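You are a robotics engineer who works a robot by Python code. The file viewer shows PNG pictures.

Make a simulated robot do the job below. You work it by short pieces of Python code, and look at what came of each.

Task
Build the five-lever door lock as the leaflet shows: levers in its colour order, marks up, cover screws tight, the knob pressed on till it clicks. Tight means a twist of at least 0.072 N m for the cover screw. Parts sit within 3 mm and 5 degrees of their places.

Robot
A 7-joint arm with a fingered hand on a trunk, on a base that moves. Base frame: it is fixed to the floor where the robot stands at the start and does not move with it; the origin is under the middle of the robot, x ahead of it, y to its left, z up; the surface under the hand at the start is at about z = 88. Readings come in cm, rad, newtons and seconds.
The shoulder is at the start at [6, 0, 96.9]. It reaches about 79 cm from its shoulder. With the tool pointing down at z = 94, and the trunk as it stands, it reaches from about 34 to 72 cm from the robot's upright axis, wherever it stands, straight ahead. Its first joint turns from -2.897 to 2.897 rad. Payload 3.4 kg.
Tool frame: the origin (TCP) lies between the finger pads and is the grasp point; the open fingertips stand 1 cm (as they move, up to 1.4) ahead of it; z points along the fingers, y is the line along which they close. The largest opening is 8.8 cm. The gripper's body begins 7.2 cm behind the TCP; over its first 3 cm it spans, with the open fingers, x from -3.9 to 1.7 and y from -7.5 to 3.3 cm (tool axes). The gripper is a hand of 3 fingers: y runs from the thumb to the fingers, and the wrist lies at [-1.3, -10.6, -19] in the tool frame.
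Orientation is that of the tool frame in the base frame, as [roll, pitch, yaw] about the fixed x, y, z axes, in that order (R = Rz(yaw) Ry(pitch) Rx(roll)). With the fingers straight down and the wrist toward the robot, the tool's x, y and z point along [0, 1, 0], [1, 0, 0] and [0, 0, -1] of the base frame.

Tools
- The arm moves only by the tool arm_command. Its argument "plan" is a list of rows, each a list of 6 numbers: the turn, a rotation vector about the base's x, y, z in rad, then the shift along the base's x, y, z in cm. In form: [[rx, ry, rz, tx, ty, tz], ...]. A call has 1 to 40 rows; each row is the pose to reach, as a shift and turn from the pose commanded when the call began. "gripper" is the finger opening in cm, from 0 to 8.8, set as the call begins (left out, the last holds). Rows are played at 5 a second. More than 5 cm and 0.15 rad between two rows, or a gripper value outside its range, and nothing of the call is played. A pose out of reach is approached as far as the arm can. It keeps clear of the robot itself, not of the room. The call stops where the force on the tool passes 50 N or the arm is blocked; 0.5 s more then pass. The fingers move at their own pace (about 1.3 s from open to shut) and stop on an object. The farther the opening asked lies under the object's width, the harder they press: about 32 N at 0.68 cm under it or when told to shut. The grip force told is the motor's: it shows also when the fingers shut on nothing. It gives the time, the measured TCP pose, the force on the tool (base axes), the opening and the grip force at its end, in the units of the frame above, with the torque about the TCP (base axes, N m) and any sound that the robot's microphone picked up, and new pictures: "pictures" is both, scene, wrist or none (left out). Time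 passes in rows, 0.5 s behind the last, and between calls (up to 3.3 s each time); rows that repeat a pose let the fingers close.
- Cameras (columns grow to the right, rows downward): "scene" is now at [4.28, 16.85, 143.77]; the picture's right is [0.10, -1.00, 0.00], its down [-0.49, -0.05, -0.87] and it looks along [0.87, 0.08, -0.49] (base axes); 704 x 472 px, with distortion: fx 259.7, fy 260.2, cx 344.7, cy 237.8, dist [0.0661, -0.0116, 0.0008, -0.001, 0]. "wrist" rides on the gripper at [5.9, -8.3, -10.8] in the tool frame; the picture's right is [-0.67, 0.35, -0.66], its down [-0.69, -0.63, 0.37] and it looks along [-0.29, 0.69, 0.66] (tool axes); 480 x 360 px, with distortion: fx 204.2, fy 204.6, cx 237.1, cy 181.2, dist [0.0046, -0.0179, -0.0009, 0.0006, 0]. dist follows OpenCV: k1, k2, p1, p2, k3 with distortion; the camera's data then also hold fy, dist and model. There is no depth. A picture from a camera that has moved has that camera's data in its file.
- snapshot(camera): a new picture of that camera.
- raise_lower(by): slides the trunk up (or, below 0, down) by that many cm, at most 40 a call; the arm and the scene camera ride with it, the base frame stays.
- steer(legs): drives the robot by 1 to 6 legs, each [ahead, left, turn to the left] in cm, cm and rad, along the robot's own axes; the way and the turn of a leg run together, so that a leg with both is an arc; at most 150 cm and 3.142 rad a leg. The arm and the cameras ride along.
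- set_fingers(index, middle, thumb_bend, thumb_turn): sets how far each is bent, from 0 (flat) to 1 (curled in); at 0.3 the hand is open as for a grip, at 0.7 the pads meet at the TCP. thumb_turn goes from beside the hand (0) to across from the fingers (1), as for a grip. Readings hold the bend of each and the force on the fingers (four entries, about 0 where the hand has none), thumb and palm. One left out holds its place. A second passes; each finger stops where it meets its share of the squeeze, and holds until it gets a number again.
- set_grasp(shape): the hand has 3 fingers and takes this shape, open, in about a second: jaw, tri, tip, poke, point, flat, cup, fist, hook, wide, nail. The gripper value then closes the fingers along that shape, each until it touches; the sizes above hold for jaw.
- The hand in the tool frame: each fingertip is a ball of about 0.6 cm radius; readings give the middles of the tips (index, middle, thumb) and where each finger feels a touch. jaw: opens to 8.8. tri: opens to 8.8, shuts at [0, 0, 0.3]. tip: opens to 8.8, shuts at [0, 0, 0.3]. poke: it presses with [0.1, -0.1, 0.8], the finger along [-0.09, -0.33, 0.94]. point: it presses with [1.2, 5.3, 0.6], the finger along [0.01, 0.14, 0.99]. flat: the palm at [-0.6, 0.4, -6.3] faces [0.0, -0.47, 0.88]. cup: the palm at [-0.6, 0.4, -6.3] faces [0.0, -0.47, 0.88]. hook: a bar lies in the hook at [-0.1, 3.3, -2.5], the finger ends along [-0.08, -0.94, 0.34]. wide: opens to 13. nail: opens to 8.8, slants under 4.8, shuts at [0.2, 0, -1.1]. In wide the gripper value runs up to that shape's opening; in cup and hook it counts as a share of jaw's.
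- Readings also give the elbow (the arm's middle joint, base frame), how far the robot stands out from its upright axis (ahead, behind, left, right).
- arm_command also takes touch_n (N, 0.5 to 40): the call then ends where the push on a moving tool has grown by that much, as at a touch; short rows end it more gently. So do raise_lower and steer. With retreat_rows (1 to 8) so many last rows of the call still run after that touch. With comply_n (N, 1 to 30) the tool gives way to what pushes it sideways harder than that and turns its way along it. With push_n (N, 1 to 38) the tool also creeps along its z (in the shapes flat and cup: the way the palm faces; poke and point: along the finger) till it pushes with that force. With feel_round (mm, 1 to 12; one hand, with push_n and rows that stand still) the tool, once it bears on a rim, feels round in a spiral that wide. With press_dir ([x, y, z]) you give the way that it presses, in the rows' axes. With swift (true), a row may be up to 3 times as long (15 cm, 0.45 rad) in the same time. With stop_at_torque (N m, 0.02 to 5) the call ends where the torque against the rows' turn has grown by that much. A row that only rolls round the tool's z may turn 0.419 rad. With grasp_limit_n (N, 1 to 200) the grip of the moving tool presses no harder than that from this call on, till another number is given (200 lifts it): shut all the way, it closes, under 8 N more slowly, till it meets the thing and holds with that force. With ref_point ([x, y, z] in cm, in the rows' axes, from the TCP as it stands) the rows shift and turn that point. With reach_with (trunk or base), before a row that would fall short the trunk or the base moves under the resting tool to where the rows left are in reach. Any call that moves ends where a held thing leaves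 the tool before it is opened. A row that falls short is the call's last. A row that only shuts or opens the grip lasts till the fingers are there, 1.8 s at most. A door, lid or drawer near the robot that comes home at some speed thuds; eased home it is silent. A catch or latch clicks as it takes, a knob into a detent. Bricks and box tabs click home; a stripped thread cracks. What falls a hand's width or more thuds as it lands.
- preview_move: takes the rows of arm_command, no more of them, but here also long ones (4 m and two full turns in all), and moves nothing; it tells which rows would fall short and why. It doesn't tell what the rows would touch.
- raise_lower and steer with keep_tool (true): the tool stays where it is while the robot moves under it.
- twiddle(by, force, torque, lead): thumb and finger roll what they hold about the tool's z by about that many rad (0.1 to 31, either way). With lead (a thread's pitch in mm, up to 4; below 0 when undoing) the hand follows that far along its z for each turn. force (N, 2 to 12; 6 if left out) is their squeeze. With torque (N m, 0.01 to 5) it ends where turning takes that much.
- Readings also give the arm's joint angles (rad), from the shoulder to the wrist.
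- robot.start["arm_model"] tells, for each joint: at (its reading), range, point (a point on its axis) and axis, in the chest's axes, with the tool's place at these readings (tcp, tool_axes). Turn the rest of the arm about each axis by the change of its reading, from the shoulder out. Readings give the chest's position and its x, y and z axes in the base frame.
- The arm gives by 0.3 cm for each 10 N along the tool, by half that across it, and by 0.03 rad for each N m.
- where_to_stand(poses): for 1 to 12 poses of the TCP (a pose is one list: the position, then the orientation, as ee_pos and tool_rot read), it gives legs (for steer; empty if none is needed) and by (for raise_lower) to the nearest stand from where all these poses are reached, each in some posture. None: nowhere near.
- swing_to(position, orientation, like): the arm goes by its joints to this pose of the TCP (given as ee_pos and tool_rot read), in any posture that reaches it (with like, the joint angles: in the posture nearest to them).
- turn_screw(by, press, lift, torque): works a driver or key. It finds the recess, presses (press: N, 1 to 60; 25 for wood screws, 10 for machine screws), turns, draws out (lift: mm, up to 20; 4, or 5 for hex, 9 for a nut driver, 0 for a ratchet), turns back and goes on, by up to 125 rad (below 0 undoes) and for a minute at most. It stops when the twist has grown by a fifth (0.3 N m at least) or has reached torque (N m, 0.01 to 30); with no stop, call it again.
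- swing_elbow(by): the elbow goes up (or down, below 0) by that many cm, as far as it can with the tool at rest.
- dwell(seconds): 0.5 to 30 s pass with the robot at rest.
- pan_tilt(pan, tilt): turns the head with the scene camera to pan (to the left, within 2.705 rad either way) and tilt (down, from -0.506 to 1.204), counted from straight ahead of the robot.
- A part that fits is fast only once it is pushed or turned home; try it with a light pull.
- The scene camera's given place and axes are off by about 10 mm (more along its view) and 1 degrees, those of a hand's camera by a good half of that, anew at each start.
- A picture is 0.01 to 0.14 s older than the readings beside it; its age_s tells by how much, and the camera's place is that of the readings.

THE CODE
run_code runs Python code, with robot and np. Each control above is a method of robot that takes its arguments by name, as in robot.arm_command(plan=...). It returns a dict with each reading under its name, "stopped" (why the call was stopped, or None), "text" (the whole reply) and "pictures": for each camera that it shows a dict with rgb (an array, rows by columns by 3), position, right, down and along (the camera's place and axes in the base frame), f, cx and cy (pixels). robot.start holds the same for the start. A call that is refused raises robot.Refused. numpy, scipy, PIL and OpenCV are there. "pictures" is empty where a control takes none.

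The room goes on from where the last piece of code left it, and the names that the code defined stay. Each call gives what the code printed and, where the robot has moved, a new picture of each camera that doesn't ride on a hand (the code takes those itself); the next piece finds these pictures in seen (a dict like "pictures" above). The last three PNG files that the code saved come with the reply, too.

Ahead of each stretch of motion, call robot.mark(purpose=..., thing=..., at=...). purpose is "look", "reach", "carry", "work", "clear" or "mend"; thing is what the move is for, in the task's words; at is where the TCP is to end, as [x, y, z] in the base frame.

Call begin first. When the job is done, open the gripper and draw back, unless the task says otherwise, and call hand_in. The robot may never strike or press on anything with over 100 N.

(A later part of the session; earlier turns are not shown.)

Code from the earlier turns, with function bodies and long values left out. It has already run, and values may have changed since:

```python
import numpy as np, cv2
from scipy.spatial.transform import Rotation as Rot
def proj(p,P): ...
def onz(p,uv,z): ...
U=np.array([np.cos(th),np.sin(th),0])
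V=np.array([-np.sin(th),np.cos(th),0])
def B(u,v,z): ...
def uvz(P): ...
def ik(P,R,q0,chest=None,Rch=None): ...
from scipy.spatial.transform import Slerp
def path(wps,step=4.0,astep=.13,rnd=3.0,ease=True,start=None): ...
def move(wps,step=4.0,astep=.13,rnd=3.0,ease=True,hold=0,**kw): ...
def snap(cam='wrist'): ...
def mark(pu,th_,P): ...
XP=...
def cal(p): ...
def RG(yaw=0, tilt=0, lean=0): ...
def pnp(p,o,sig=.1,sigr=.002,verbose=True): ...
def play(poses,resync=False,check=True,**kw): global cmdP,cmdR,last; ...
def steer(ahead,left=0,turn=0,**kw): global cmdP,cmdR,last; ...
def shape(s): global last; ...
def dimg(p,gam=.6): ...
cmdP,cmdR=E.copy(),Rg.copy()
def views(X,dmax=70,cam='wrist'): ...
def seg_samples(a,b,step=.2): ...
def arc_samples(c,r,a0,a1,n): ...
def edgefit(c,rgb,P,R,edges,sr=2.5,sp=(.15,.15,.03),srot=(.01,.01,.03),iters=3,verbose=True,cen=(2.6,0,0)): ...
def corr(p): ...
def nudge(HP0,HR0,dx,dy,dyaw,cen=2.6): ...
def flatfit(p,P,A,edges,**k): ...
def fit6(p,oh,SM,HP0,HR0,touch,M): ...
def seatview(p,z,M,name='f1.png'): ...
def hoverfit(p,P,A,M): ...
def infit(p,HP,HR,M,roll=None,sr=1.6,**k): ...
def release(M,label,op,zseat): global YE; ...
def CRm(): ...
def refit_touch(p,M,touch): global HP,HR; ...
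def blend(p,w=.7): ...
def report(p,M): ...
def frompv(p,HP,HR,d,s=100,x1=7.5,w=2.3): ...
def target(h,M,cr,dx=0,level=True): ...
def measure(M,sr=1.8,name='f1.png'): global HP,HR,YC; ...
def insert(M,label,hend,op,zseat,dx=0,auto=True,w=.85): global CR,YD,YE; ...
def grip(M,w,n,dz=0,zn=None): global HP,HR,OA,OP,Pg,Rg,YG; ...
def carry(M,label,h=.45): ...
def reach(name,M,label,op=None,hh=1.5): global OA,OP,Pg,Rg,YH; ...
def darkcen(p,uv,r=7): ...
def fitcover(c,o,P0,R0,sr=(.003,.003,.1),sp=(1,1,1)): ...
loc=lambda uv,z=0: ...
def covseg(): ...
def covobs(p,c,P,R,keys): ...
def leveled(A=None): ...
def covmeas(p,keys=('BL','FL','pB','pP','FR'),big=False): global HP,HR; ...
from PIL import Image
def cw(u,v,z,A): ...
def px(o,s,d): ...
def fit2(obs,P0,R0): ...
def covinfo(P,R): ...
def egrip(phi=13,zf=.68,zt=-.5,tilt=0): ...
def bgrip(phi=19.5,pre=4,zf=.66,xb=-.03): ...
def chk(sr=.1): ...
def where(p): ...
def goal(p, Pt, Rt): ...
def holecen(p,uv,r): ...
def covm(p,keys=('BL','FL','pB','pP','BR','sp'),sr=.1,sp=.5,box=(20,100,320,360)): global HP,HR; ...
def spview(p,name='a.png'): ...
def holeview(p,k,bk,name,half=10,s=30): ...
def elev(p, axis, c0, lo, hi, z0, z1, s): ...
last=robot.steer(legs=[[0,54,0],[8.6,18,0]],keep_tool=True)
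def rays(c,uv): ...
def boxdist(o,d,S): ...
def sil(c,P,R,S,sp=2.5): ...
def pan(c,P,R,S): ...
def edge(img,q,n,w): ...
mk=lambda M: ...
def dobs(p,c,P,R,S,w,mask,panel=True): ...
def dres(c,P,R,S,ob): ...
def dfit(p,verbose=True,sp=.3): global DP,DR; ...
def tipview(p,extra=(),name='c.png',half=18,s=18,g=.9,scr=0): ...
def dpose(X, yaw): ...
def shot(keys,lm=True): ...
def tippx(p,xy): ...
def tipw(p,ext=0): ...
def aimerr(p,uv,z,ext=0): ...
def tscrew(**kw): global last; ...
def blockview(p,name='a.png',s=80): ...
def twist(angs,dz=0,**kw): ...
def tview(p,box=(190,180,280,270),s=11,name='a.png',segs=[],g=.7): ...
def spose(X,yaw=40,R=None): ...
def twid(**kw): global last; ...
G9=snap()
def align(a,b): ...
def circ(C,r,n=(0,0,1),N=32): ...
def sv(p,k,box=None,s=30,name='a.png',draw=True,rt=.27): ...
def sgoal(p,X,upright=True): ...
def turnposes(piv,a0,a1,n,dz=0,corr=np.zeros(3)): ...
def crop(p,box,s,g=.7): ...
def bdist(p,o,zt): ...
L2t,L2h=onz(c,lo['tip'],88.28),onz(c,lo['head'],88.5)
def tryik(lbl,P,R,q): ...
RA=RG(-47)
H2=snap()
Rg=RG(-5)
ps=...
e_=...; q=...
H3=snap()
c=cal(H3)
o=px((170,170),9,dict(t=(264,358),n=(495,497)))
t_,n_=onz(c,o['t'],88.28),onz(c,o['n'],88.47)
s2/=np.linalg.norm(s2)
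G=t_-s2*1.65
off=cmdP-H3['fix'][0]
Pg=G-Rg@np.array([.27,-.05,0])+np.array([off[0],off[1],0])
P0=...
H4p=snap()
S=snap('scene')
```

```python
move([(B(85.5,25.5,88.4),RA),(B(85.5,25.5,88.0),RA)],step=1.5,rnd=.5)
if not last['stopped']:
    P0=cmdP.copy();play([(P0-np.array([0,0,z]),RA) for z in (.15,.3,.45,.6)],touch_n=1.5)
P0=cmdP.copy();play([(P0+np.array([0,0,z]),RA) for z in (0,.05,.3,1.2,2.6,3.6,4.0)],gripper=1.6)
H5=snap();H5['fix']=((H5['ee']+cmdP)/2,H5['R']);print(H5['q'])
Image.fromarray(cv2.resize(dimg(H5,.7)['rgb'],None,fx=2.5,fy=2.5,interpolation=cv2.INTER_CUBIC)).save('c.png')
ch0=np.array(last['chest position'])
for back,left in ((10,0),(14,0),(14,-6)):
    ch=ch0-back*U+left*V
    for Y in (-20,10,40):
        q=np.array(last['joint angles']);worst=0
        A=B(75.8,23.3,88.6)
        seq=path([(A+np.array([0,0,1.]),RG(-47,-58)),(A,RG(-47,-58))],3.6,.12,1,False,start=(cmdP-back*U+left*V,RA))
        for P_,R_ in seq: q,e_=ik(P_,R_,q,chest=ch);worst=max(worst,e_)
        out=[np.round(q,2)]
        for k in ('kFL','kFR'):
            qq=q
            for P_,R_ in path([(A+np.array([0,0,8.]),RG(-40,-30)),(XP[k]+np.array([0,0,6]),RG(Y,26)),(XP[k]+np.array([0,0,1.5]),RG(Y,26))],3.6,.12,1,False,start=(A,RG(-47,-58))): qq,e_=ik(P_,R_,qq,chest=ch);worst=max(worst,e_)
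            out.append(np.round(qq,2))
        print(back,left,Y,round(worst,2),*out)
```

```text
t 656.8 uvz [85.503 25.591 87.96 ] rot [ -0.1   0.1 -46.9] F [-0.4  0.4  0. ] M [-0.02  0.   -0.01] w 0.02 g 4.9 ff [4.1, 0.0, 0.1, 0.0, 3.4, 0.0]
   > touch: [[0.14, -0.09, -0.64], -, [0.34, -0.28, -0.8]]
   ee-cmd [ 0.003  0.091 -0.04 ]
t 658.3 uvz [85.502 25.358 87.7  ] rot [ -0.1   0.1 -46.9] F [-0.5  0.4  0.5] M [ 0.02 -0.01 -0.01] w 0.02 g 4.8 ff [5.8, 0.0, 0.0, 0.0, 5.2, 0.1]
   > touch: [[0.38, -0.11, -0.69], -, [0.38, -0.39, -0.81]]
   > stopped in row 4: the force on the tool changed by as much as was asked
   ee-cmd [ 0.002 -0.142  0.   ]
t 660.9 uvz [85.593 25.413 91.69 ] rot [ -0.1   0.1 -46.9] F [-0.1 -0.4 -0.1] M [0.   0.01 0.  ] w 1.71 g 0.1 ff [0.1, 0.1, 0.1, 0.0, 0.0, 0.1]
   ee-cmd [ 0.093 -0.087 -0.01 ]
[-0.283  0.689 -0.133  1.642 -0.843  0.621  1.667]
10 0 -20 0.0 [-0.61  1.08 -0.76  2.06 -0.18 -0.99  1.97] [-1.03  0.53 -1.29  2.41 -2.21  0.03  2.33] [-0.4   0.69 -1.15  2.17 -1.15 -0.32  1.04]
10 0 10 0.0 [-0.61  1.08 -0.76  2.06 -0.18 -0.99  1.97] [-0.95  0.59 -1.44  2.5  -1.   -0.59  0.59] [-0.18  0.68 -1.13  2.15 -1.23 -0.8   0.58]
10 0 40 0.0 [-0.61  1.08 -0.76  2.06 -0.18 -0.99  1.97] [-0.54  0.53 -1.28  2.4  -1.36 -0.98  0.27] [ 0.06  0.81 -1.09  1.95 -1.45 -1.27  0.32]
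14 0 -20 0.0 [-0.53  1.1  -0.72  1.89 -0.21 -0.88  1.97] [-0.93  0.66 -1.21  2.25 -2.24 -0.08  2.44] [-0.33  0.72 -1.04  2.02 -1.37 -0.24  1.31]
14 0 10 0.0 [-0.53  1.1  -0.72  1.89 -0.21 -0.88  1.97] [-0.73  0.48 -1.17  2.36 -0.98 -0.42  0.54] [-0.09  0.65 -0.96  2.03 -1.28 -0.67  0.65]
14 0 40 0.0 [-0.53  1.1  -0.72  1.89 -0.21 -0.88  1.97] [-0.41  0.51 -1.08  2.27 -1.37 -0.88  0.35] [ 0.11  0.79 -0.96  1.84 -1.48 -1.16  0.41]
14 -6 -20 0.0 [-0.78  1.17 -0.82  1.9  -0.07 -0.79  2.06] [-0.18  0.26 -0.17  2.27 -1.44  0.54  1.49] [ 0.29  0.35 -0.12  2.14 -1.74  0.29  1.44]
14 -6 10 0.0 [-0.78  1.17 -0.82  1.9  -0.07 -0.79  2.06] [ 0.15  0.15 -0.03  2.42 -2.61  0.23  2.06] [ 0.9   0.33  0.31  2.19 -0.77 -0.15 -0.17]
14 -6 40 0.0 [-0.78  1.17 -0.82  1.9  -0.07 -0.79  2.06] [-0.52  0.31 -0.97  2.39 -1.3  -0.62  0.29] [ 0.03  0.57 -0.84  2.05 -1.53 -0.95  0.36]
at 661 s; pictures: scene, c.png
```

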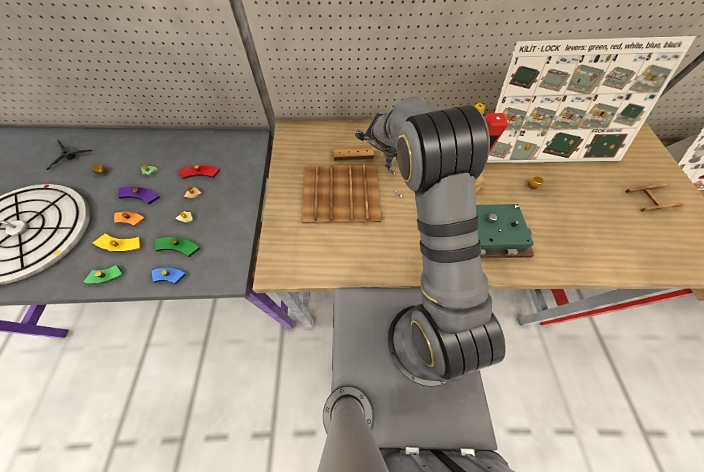

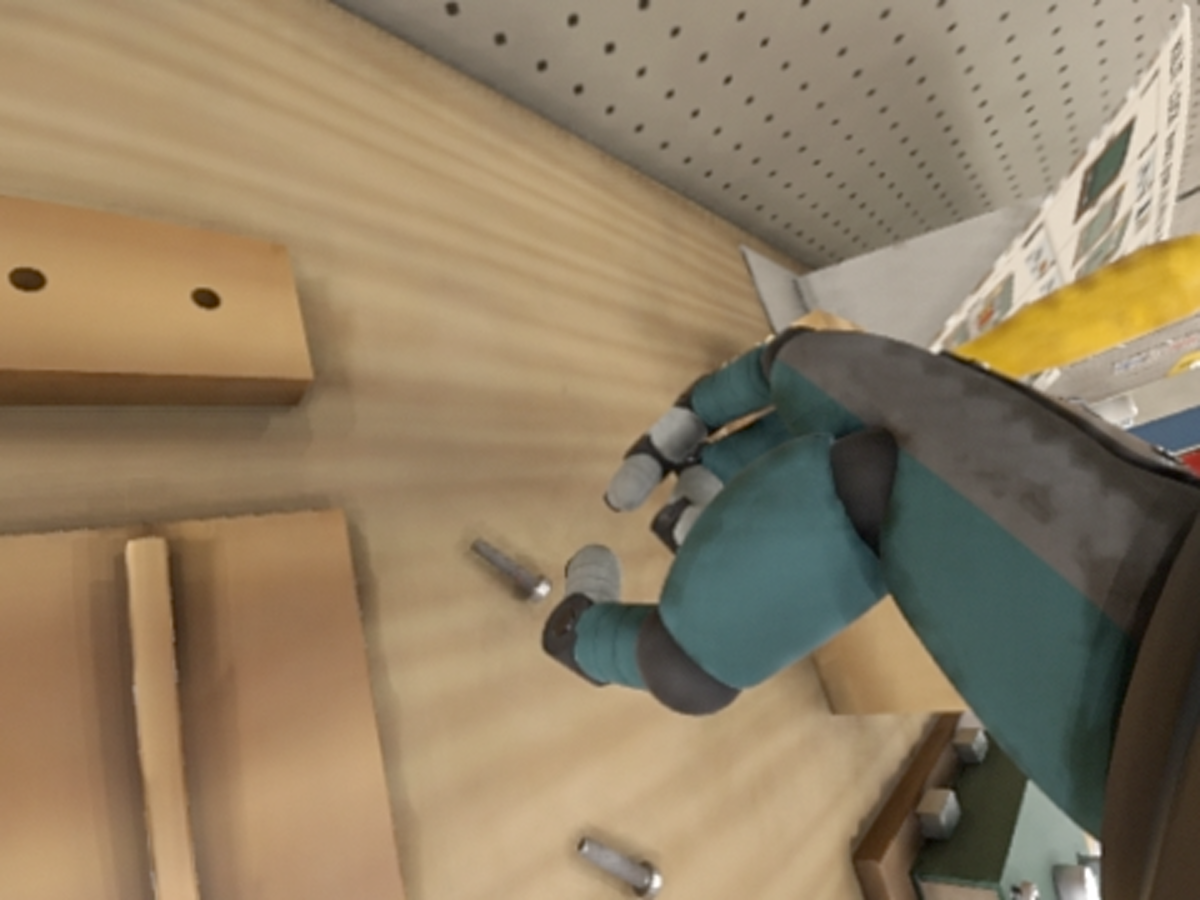

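```python
Image.fromarray(np.hstack([crop(H5,(183,208,228,248),12),crop(H5,(225,320,270,360),12)])).save('b.png')
mark('mend','cover screw',B(75.8,23.3,88.7))
steer(-12)
shape('tip')
print(uvz(cmdP))
```

```text
t 662.4 uvz [73.665 25.313 91.55 ] rot [ -0.1   0.2 -47.1] F [-0.2  0.1 -1.1] M [ 0.01  0.02 -0.01] w 1.71 g 0.3 ff [0.0, 0.0, 0.0, 0.0, 0.0, 0.0]
chest [ 16.237  24.767 111.53 ] [11.6, 27.41, 0.166]
[73.665 25.313 91.55 ]
at 664 s; pictures: scene, b.png
```

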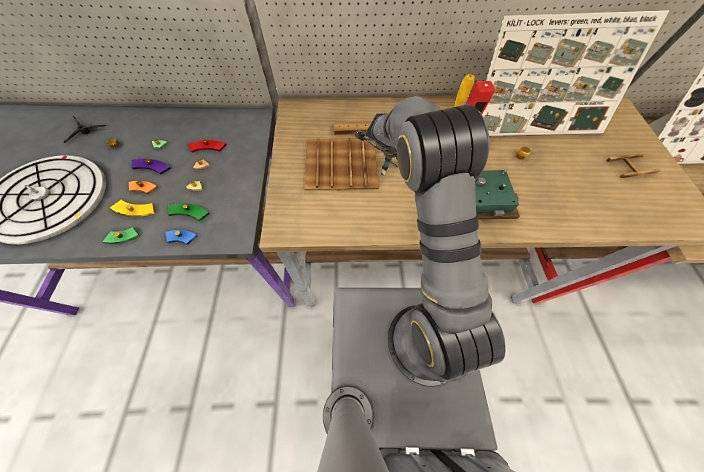

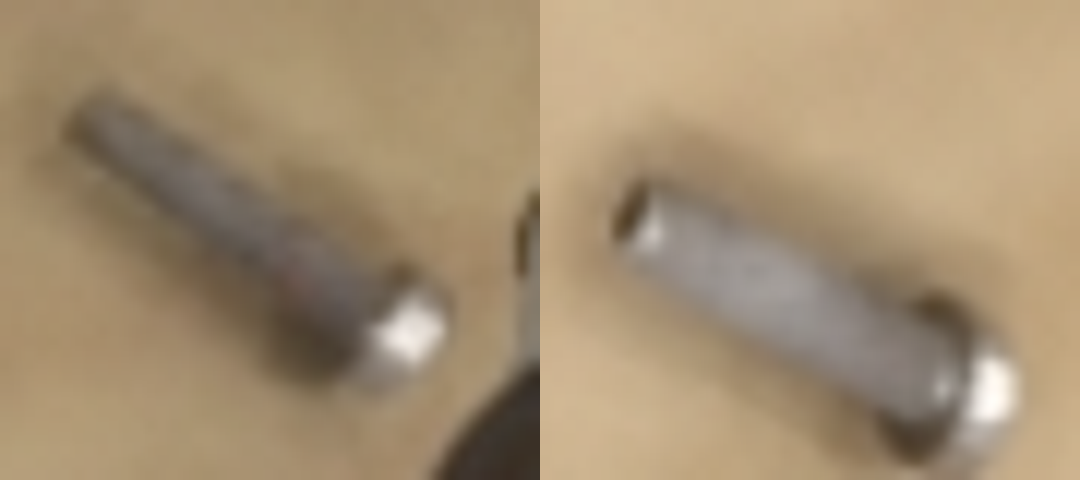

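```python
c=cal(H5)
o1=px((225,320),12,dict(t=(632-540,212),n=(930-540,378)));o2=px((183,208),12,dict(t=(80,112),n=(372,315)))
LY={}
for k,o in (('A',o1),('B',o2)):
    t_,n_=onz(c,o['t'],88.28),onz(c,o['n'],88.48);s=t_-n_;LY[k]=(t_,n_);print(k,uvz(t_),uvz(n_),np.linalg.norm(s),np.degrees(np.arctan2(*uvz(s)[1::-1])))
BM=np.array([0.03,-0.07,0.28])
def tiltpose(t_,n_,tau=64,h=.58,d=.68):
    s=t_-n_;s[2]=0;s/=np.linalg.norm(s);sg=np.degrees(np.arctan2(*uvz(s)[1::-1]))
    R=RG(sg-90,-tau);G=n_+s*d;G[2]=88.03+h
    return G-R@BM,R
Pg,Rg=tiltpose(*LY['A']);print(uvz(Pg))
Rm=Slerp([0,1],Rot.from_matrix([cmdR,Rg]))
move([(Pg+np.array([0,0,3.0])-B(.8,.2,0),Rm(.8).as_matrix()),(Pg+np.array([0,0,1.5]),Rg)],step=3,rnd=1,gripper=1.7,grasp_limit_n=3)
H6=snap();H6['fix']=((H6['ee']+cmdP)/2,H6['R']);print(H6['q'],last['elbow']);tview(H6,box=(185,175,285,265),s=10,g=.6)
Image.fromarray(cv2.resize(dimg(H6,.7)['rgb'],None,fx=2.5,fy=2.5,interpolation=cv2.INTER_CUBIC)).save('c.png')
```

```text
A [77.657 25.565 88.28 ] [75.924 23.817 88.48 ] 2.4698653424169743 45.23628411628225
B [86.58  27.037 88.28 ] [84.926 25.301 88.48 ] 2.406788389049692 46.38873920404967
[76.266 24.063 88.706]
t 666.3 uvz [76.297 24.118 90.31 ] rot [ 60.7 -24.8 -40. ] F [-0.7  1.1  0. ] M [0.04 0.02 0.02] w 1.91 g 0.0 ff [0.0, 0.1, 0.1, 0.0, 0.0, 0.1]
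   ee-cmd [0.031 0.055 0.104]
[-0.628  1.159 -0.827  1.981 -0.175 -1.07   2.107] [36.85, 44.12, 119.71]
at 666 s; pictures: scene, a.png, c.png
```

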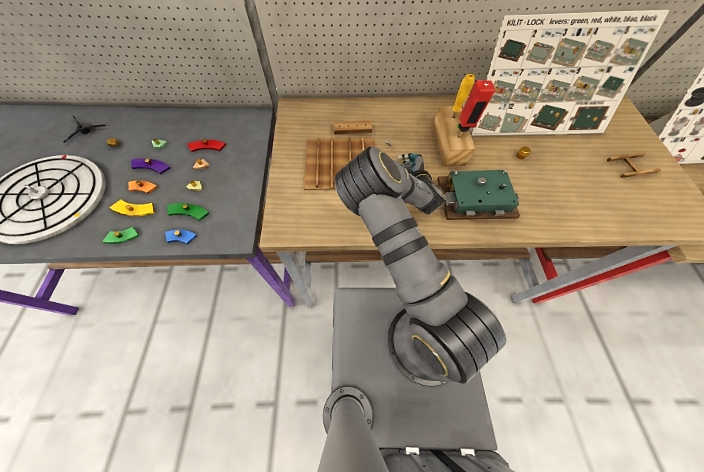

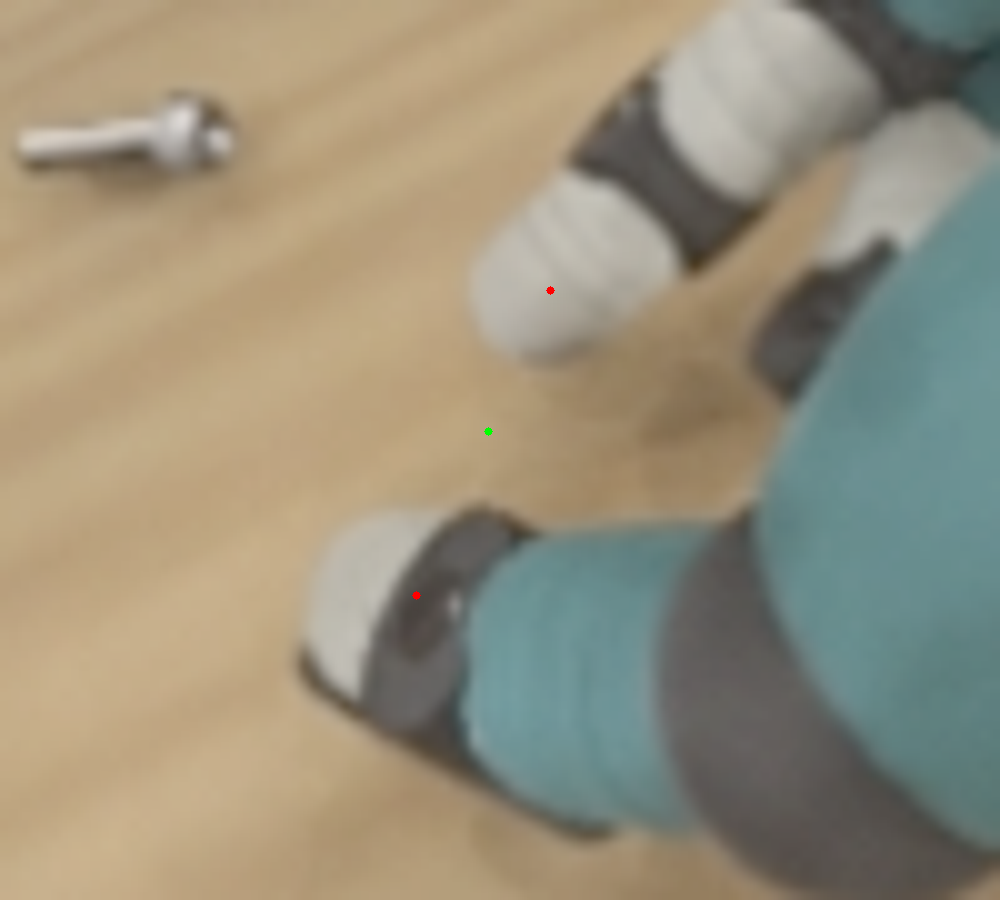

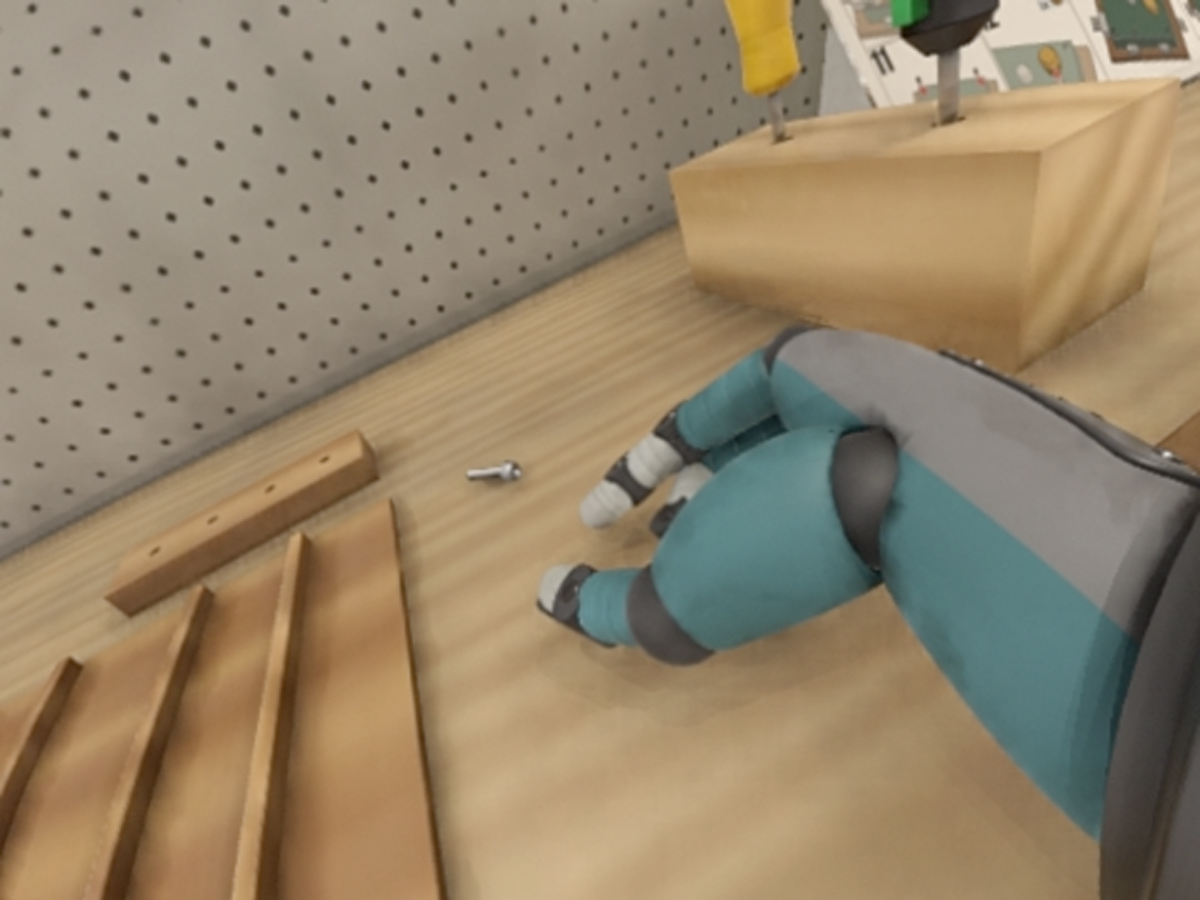

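```python
XP['Bt'],XP['Bn']=LY['B']
o=px((185,175),10,dict(Bt=(22,148),Bn=(168,137)));o.update(px((0,0),2.5,dict(stFLt=(1040,153),stFRt=(1181,79),stH=(948,122),rkBR=(391,500))))
pnp(H6,o,sig=.4,sigr=.004);dP=H6['fix'][0]-cmdP;print(uvz(dP))
Pc=Pg-np.array([dP[0],dP[1],0]);z0=Pg[2]-dP[2]
play([(np.r_[Pc[:2],z0+z],Rg) for z in (1.1,.7,.45,.3,.15,0,-.15,-.3)],touch_n=1.5)
H7=snap();H7['fix']=(cmdP+dP,H7['R']);print(H7['tips'],uvz(H7['fix'][0]));tview(H7,box=(195,185,275,265),s=12,g=.6);
```

```text
pnp [-0.074 -0.145  0.065] [0.092 0.125 0.21 ] {'Bt': [-0.8, 0.7], 'Bn': [0.7, -0.1], 'stFLt': [0.1, -0.2], 'stFRt': [-0.2, -0.0], 'stH': [0.2, 0.2], 'rkBR': [0.0, -0.4]}
[-0.043 -0.09   0.169]
t 668.3 uvz [76.422 24.309 88.69 ] rot [ 60.7 -24.8 -40. ] F [-1.5  0.8  0.7] M [0.05 0.02 0.02] w 1.88 g 2.9 ff [0.1, 0.1, 0.0, 0.0, 0.7, 0.1]
   > touch: [-, -, [-0.4, -1.29, 0.91]]
   > stopped in row 8: the force on the tool changed by as much as was asked
   ee-cmd [0.113 0.157 0.   ]
[[ 0.03  1.18  0.2 ]
 [-0.87 -0.27 -4.19]
 [ 0.1  -1.22  0.15]] [76.266 24.063 88.859]
at 668 s; pictures: scene, a.png
```

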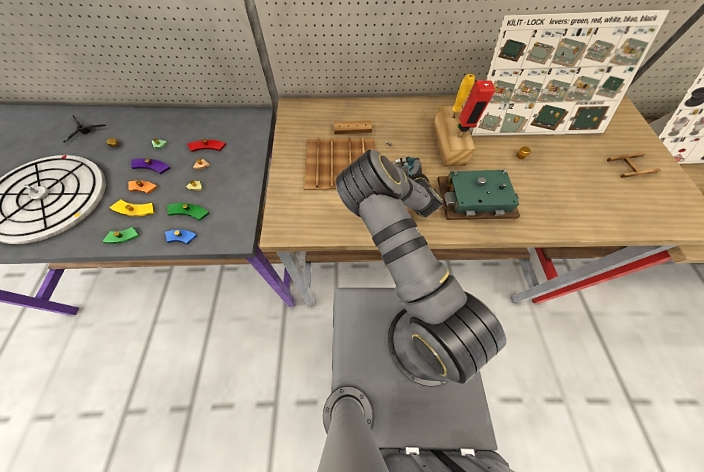

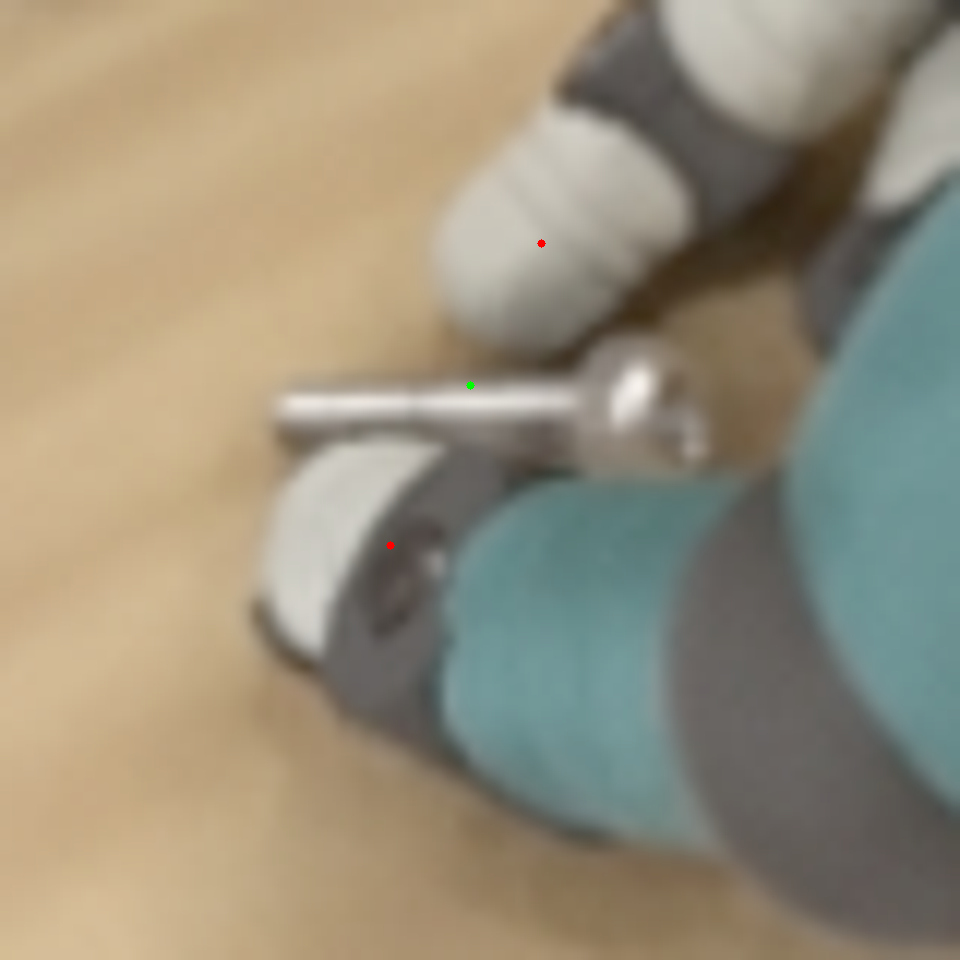

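```python
def ortho(p,u0,u1,v0,v1,z,s,g=.75):
    c=cal(p);us=u1-(np.arange(int((u1-u0)*s))+.5)/s;vs=v1-(np.arange(int((v1-v0)*s))+.5)/s
    UU,VV=np.meshgrid(us,vs,indexing='ij');Q=UU[...,None]*U+VV[...,None]*V+np.array([0,0,z])
    uv=proj(c,Q.reshape(-1,3)).reshape(*UU.shape,2).astype(np.float32)
    im=cv2.remap(dimg(p,g)['rgb'],uv[...,0],uv[...,1],cv2.INTER_CUBIC)
    for u in range(int(np.ceil(u0)),int(u1)+1):
        y=int((u1-u)*s);cv2.line(im,(0,y),(8,y),(255,0,0),1);cv2.putText(im,str(u),(10,y+4),0,.4,(255,0,0),1)
    for v in range(int(np.ceil(v0)),int(v1)+1):
        x=int((v1-v)*s);cv2.line(im,(x,0),(x,8),(255,0,0),1);cv2.putText(im,str(v),(x-8,20),0,.4,(255,0,0),1)
    return im
print(views(B(69,33.3,89.3),30))
Image.fromarray(np.hstack([ortho(p,64,89,29,37,89.3,40) for p in (G9,H5,H6)])).save('a.png')
```

```text
[(np.float64(22.9), 'W1', [37.0, 115.0], [59.0, 27.0, 109.0]), (np.float64(25.4), 'G9', [27.0, 69.0], [69.0, 16.0, 108.0])]
at 668 s; pictures: a.png
```

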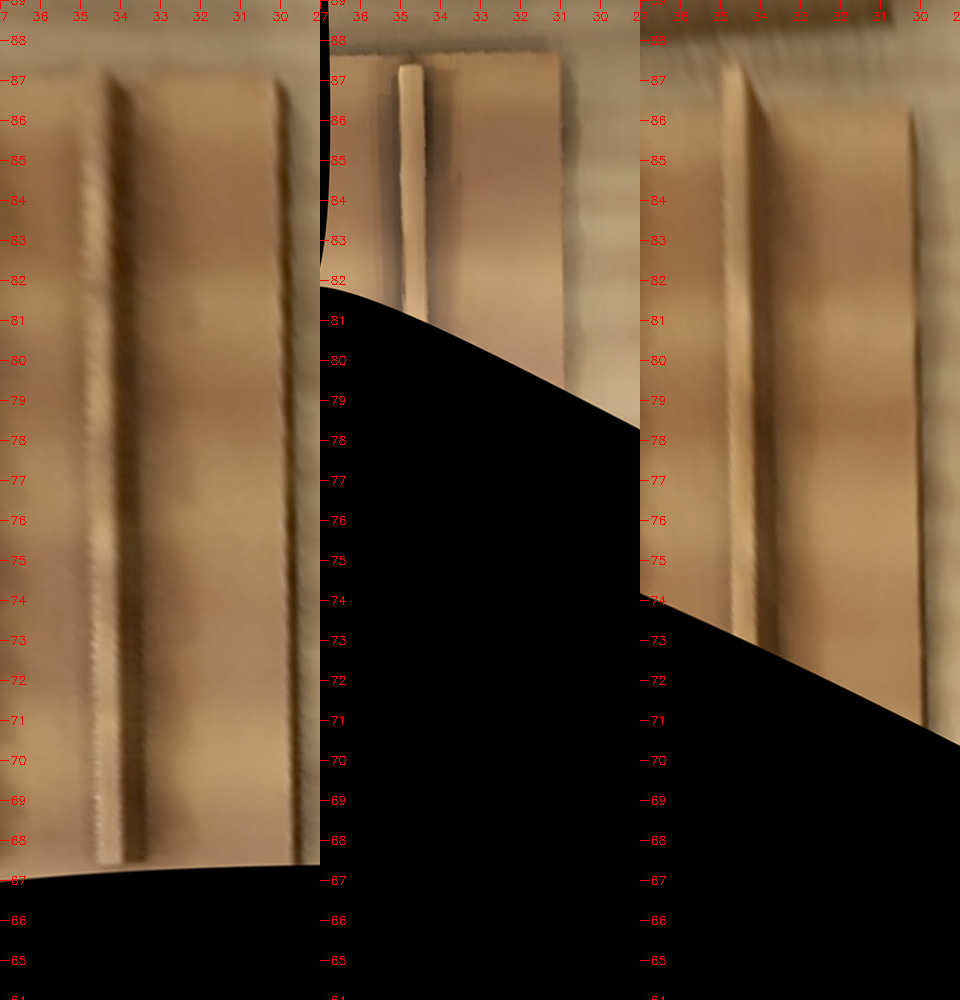

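```python
t_,n_=LY['A'];s=t_-n_;s[2]=0;s/=np.linalg.norm(s);G=t_-s*1.7;G[2]=0
RA=RG(-45);Pg=G-RA@np.array([.27,-.08,0])-np.array([dP[0],dP[1],0])
mark('mend','cover screw',Pg+np.array([0,0,87.6]))
Rm=Slerp([0,1],Rot.from_matrix([cmdR,RA]))
move([(cmdP+np.array([0,0,1.2]),Rm(.08).as_matrix()),(Pg+np.array([0,0,91.2]),RA)],step=3,rnd=.6)
shape('nail')
play([(Pg+np.array([0,0,z]),RA) for z in (91.0,90.6,90.2,89.8,89.4,89.0)],gripper=1.6)
H8=snap();H8['fix']=((H8['ee']+cmdP)/2,H8['R']);print(H8['tips'],H8['q']);tview(H8,box=(190,170,290,260),s=10,g=.6);
```

```text
t 671.0 uvz [76.341 24.079 91.16 ] rot [  0.    0.3 -45.2] F [0.4 0.4 0.1] M [-0.01  0.02 -0.01] w 1.55 g 0.1 ff [0.1, 0.0, 0.0, 0.1, 0.0, 0.1]
   ee-cmd [-0.028 -0.121 -0.04 ]
t 674.2 uvz [76.366 24.278 88.97 ] rot [  0.    0.2 -45.2] F [ 0.6  0.8 -0.4] M [ 0.   -0.04 -0.02] w 2.1 g 2.7 ff [0.0, 0.1, 0.0, 0.0, 0.0, 0.0]
   ee-cmd [-0.003  0.078 -0.03 ]
[[ 0.2   1.34 -1.09]
 [-0.67 -0.27 -4.05]
 [ 0.19 -1.97 -1.13]] [-0.106  0.813  0.044  1.515 -1.002  0.635  1.691]
at 674 s; pictures: scene, a.png
```

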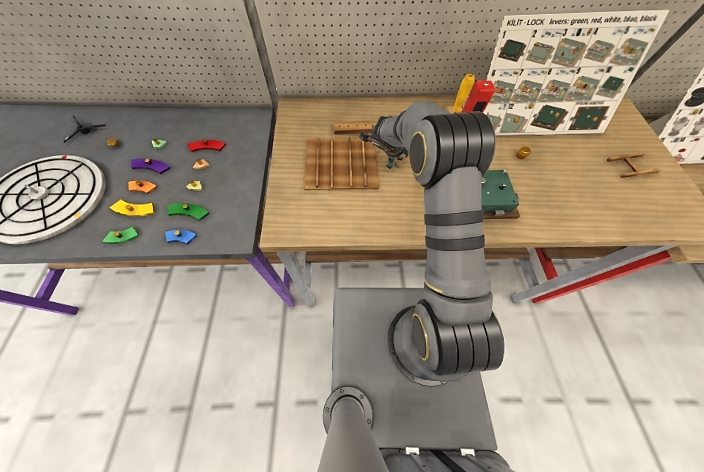

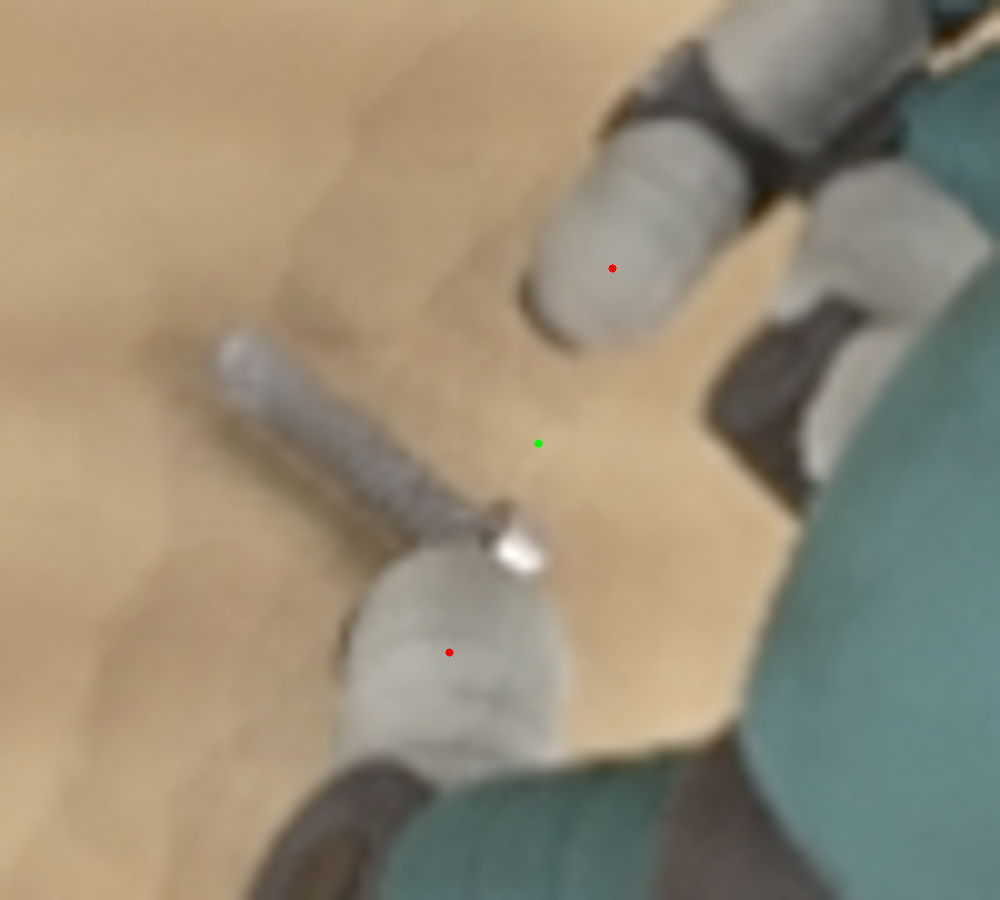

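```python
def nailpick(p,o,R,zs=(88.5,88.1,87.85,87.65,87.5,87.35),d=1.7):
    c=cal(p);t_,n_=onz(c,o['t'],88.28),onz(c,o['n'],88.47);s=t_-n_;print(uvz(t_),uvz(n_),np.linalg.norm(s),np.degrees(np.arctan2(*uvz(s)[1::-1])))
    s[2]=0;s/=np.linalg.norm(s);G=t_-s*d;G[2]=0;off=cmdP-p['fix'][0]
    Pg=G-R@np.array([.27,-.12,0])+np.array([off[0],off[1],0])
    play([(Pg+np.array([0,0,z]),R) for z in zs],touch_n=2.0,grasp_limit_n=5)
    play([(cmdP,R)]*5,gripper=0.0,grasp_limit_n=5,push_n=3)
    return bool(last.get('touch') and last['touch'][0] and last['touch'][2] and not last['stopped'])
RR=RG(-88.9);RAIL1=lambda u:B(u,34.28+(u-67.4)*.02,0)
if nailpick(H8,px((190,170),10,dict(t=(228,345),n=(478,538))),RA):
    Pr=RAIL1(69.1)-RR@np.array([.3,-.22,0])
    mark('mend','cover screw',Pr+np.array([0,0,88.9]))
    move([(cmdP+np.array([0,0,1.6]),RA),(Pr+B(2,-3,90.2),RG(-78)),(Pr+np.array([0,0,89.9]),RR)],step=2.2,rnd=1)
H9=snap();H9['fix']=((H9['ee']+cmdP)/2,H9['R']);print(H9['tips'],H9['q']);tview(H9,box=(190,170,290,260),s=10,g=.6)
Image.fromarray(cv2.resize(dimg(H9,.7)['rgb'],None,fx=2.5,fy=2.5,interpolation=cv2.INTER_CUBIC)).save('c.png')
```

```text
[77.542 25.506 88.28 ] [75.946 23.792 88.47 ] 2.3493806647323576 47.02595521414225
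t 676.1 uvz [76.258 23.952 87.51 ] rot [  0.1   0.1 -45.2] F [0.1 1.1 1.3] M [-0.02  0.02  0.02] w 1.75 g 0.0 ff [0.3, 0.0, 0.1, 0.0, 0.4, 0.1]
   > touch: [[0.49, 1.12, -0.49], -, [-0.1, -1.03, -0.54]]
   > stopped in row 6: the force on the tool changed by as much as was asked
   ee-cmd [-0.021  0.005  0.   ]
t 678.2 uvz [76.261 23.911 87.46 ] rot [  0.1   0.1 -45.2] F [0.2 0.4 3.1] M [-0.   -0.02  0.02] w 0.02 g 4.6 ff [4.5, 0.0, 0.1, 0.0, 3.9, 0.0]
   > mean force: [-0.03, -0.04, 2.56]
   > touch: [[0.41, 0.1, -0.89], -, [0.18, -0.41, -0.98]]
   ee-cmd [0. 0. 0.]
t 680.5 uvz [68.881 34.117 89.86 ] rot [ -0.2  -0.4 -88.5] F [-0.4  0.4  0. ] M [0.01 0.03 0.01] w 0.0 g 5.0 ff [2.5, 0.0, 0.0, 0.0, 2.6, 0.0]
   > touch: [[0.2, 0.01, -0.65], -, [0.18, -0.24, -0.84]]
   ee-cmd [ 0.077  0.029 -0.04 ]
[[ 0.46  0.46 -1.14]
 [-0.69 -0.21 -4.82]
 [ 0.13 -0.69 -1.16]] [-0.405  0.902  0.033  1.319 -0.651  1.278  2.281]
at 680 s; pictures: scene, a.png, c.png
```

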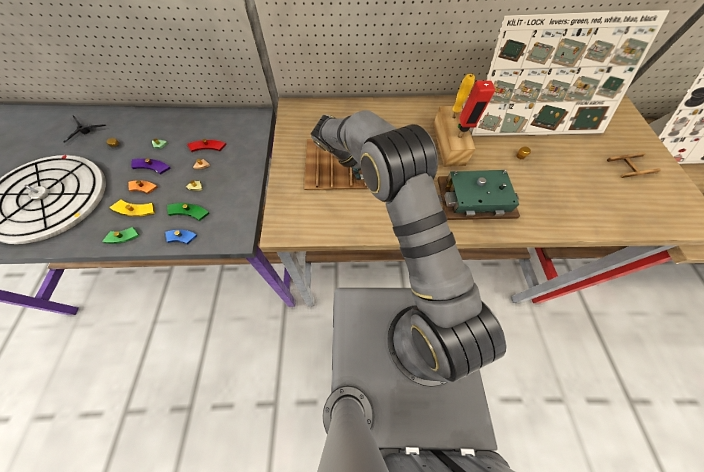

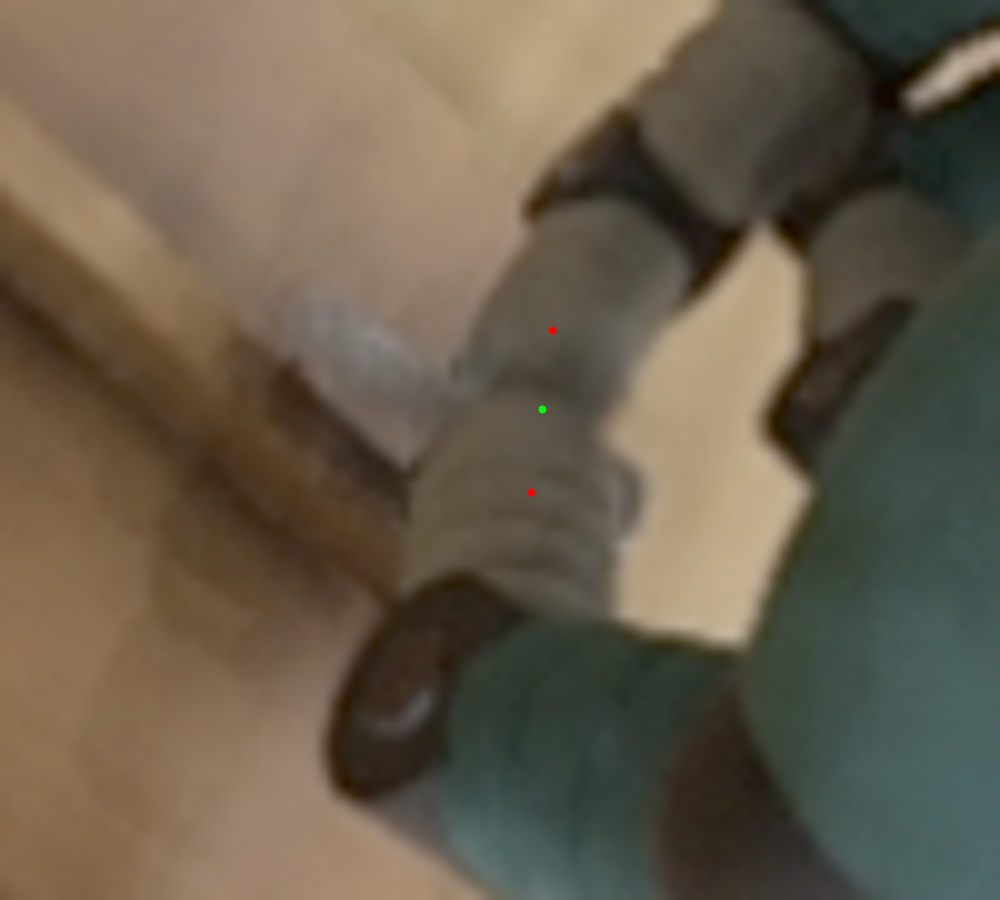

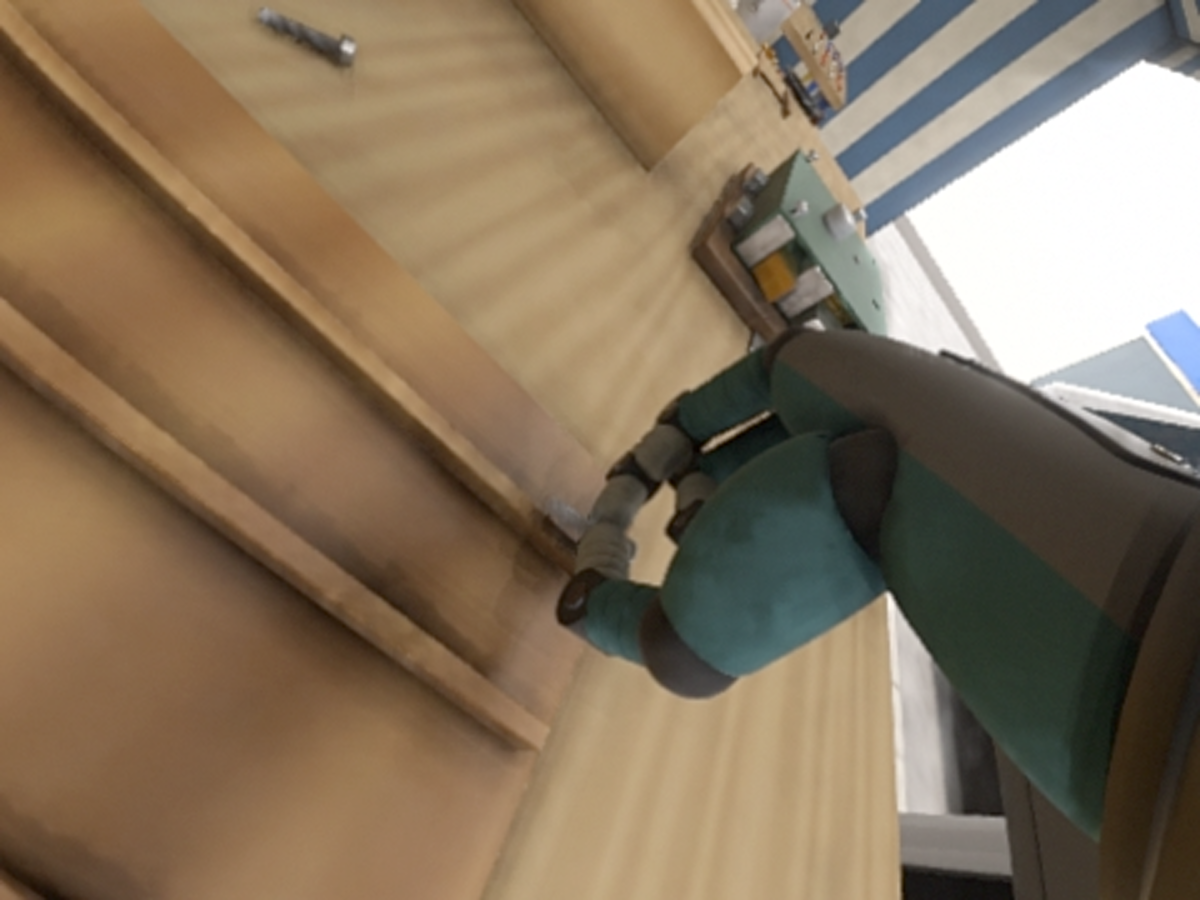

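```python
zs_=H9['fix'][0][2]+.65
Image.fromarray(np.hstack([ortho(H9,66,78,32,40.5,89.28,70,.55),ortho(H9,66,78,32,37,zs_,70,.45)])).save('a.png');print(uvz(H9['fix'][0]))
Image.fromarray(crop(H9,(208,190,262,232),20,.45)).save('b.png')
```

```text
[68.843 34.103 89.88 ]
at 680 s; pictures: a.png, b.png
```

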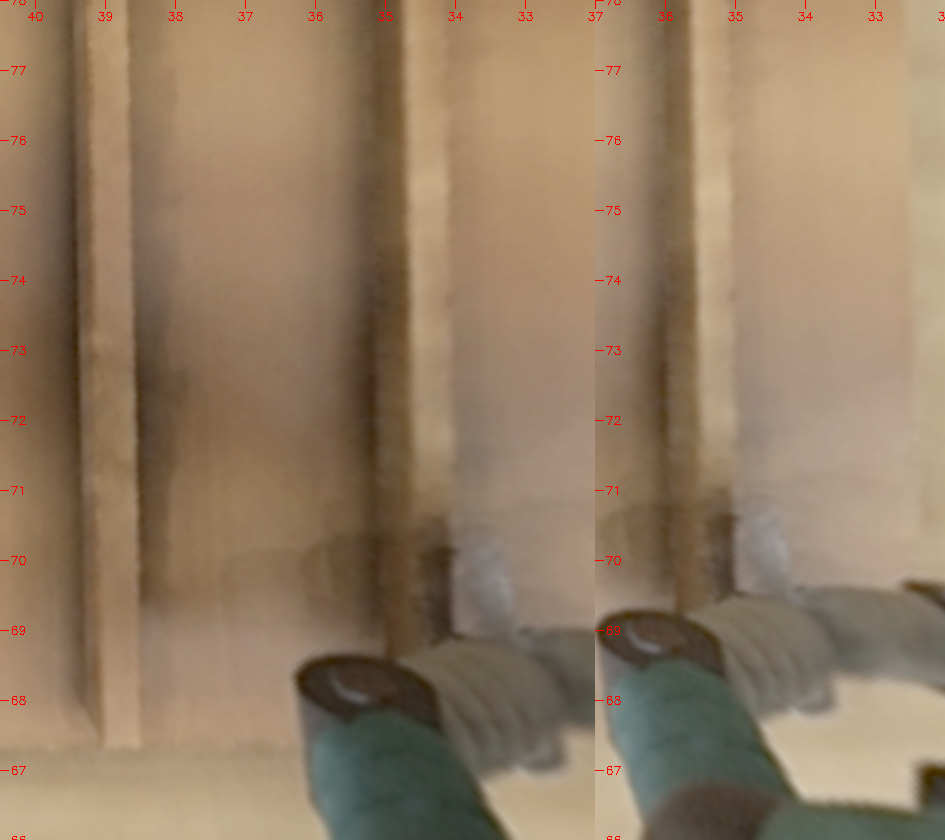

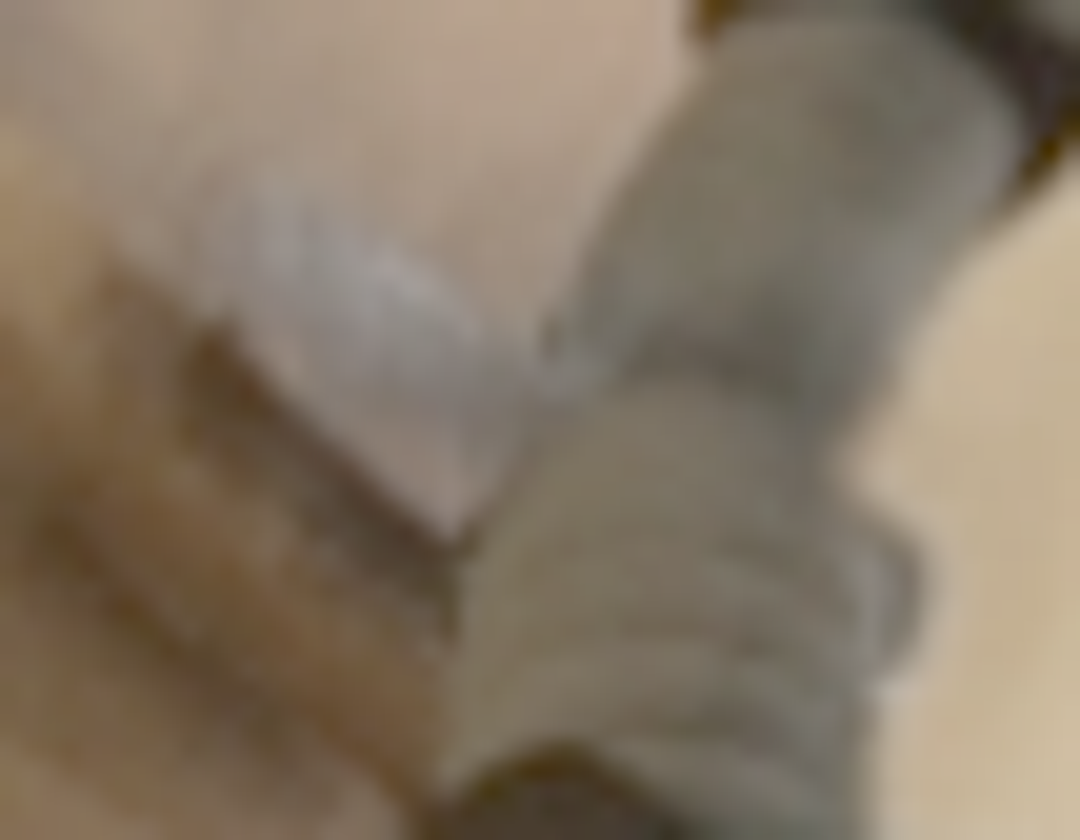

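```python
RR=RG(-92);P0=cmdP+B(0,-.1,0)
play([(P0-np.array([0,0,z]),RR) for z in (.2,.5,.7,.82,.94,1.06,1.18)],touch_n=1.3)
HA=snap();HA['fix']=((HA['ee']+cmdP)/2,HA['R']);print(HA['tips'])
Image.fromarray(np.hstack([ortho(HA,66,76,32,37,89.28,90,.55),ortho(HA,66,76,32,37,89.6,90,.45)])).save('a.png');print(uvz(HA['fix'][0]))
Image.fromarray(crop(HA,(208,190,262,232),20,.45)).save('b.png')
```

```text
t 682.3 uvz [68.745 33.979 88.89 ] rot [ -0.2  -0.5 -92. ] F [-0.6  0.6  1.2] M [-0.02 -0.03 -0.01] w 0.0 g 5.3 ff [3.9, 0.0, 0.0, 0.0, 4.2, 0.0]
   > touch: [[0.22, 0.04, -0.71], -, [0.16, -0.3, -0.79]]
   > stopped in row 7: the force on the tool changed by as much as was asked
   ee-cmd [-0.06  -0.009  0.   ]
[[ 0.46  0.46 -1.14]
 [-0.69 -0.21 -4.82]
 [ 0.13 -0.69 -1.16]]
[68.775 33.984 88.89 ]
at 682 s; pictures: scene, a.png, b.png
```

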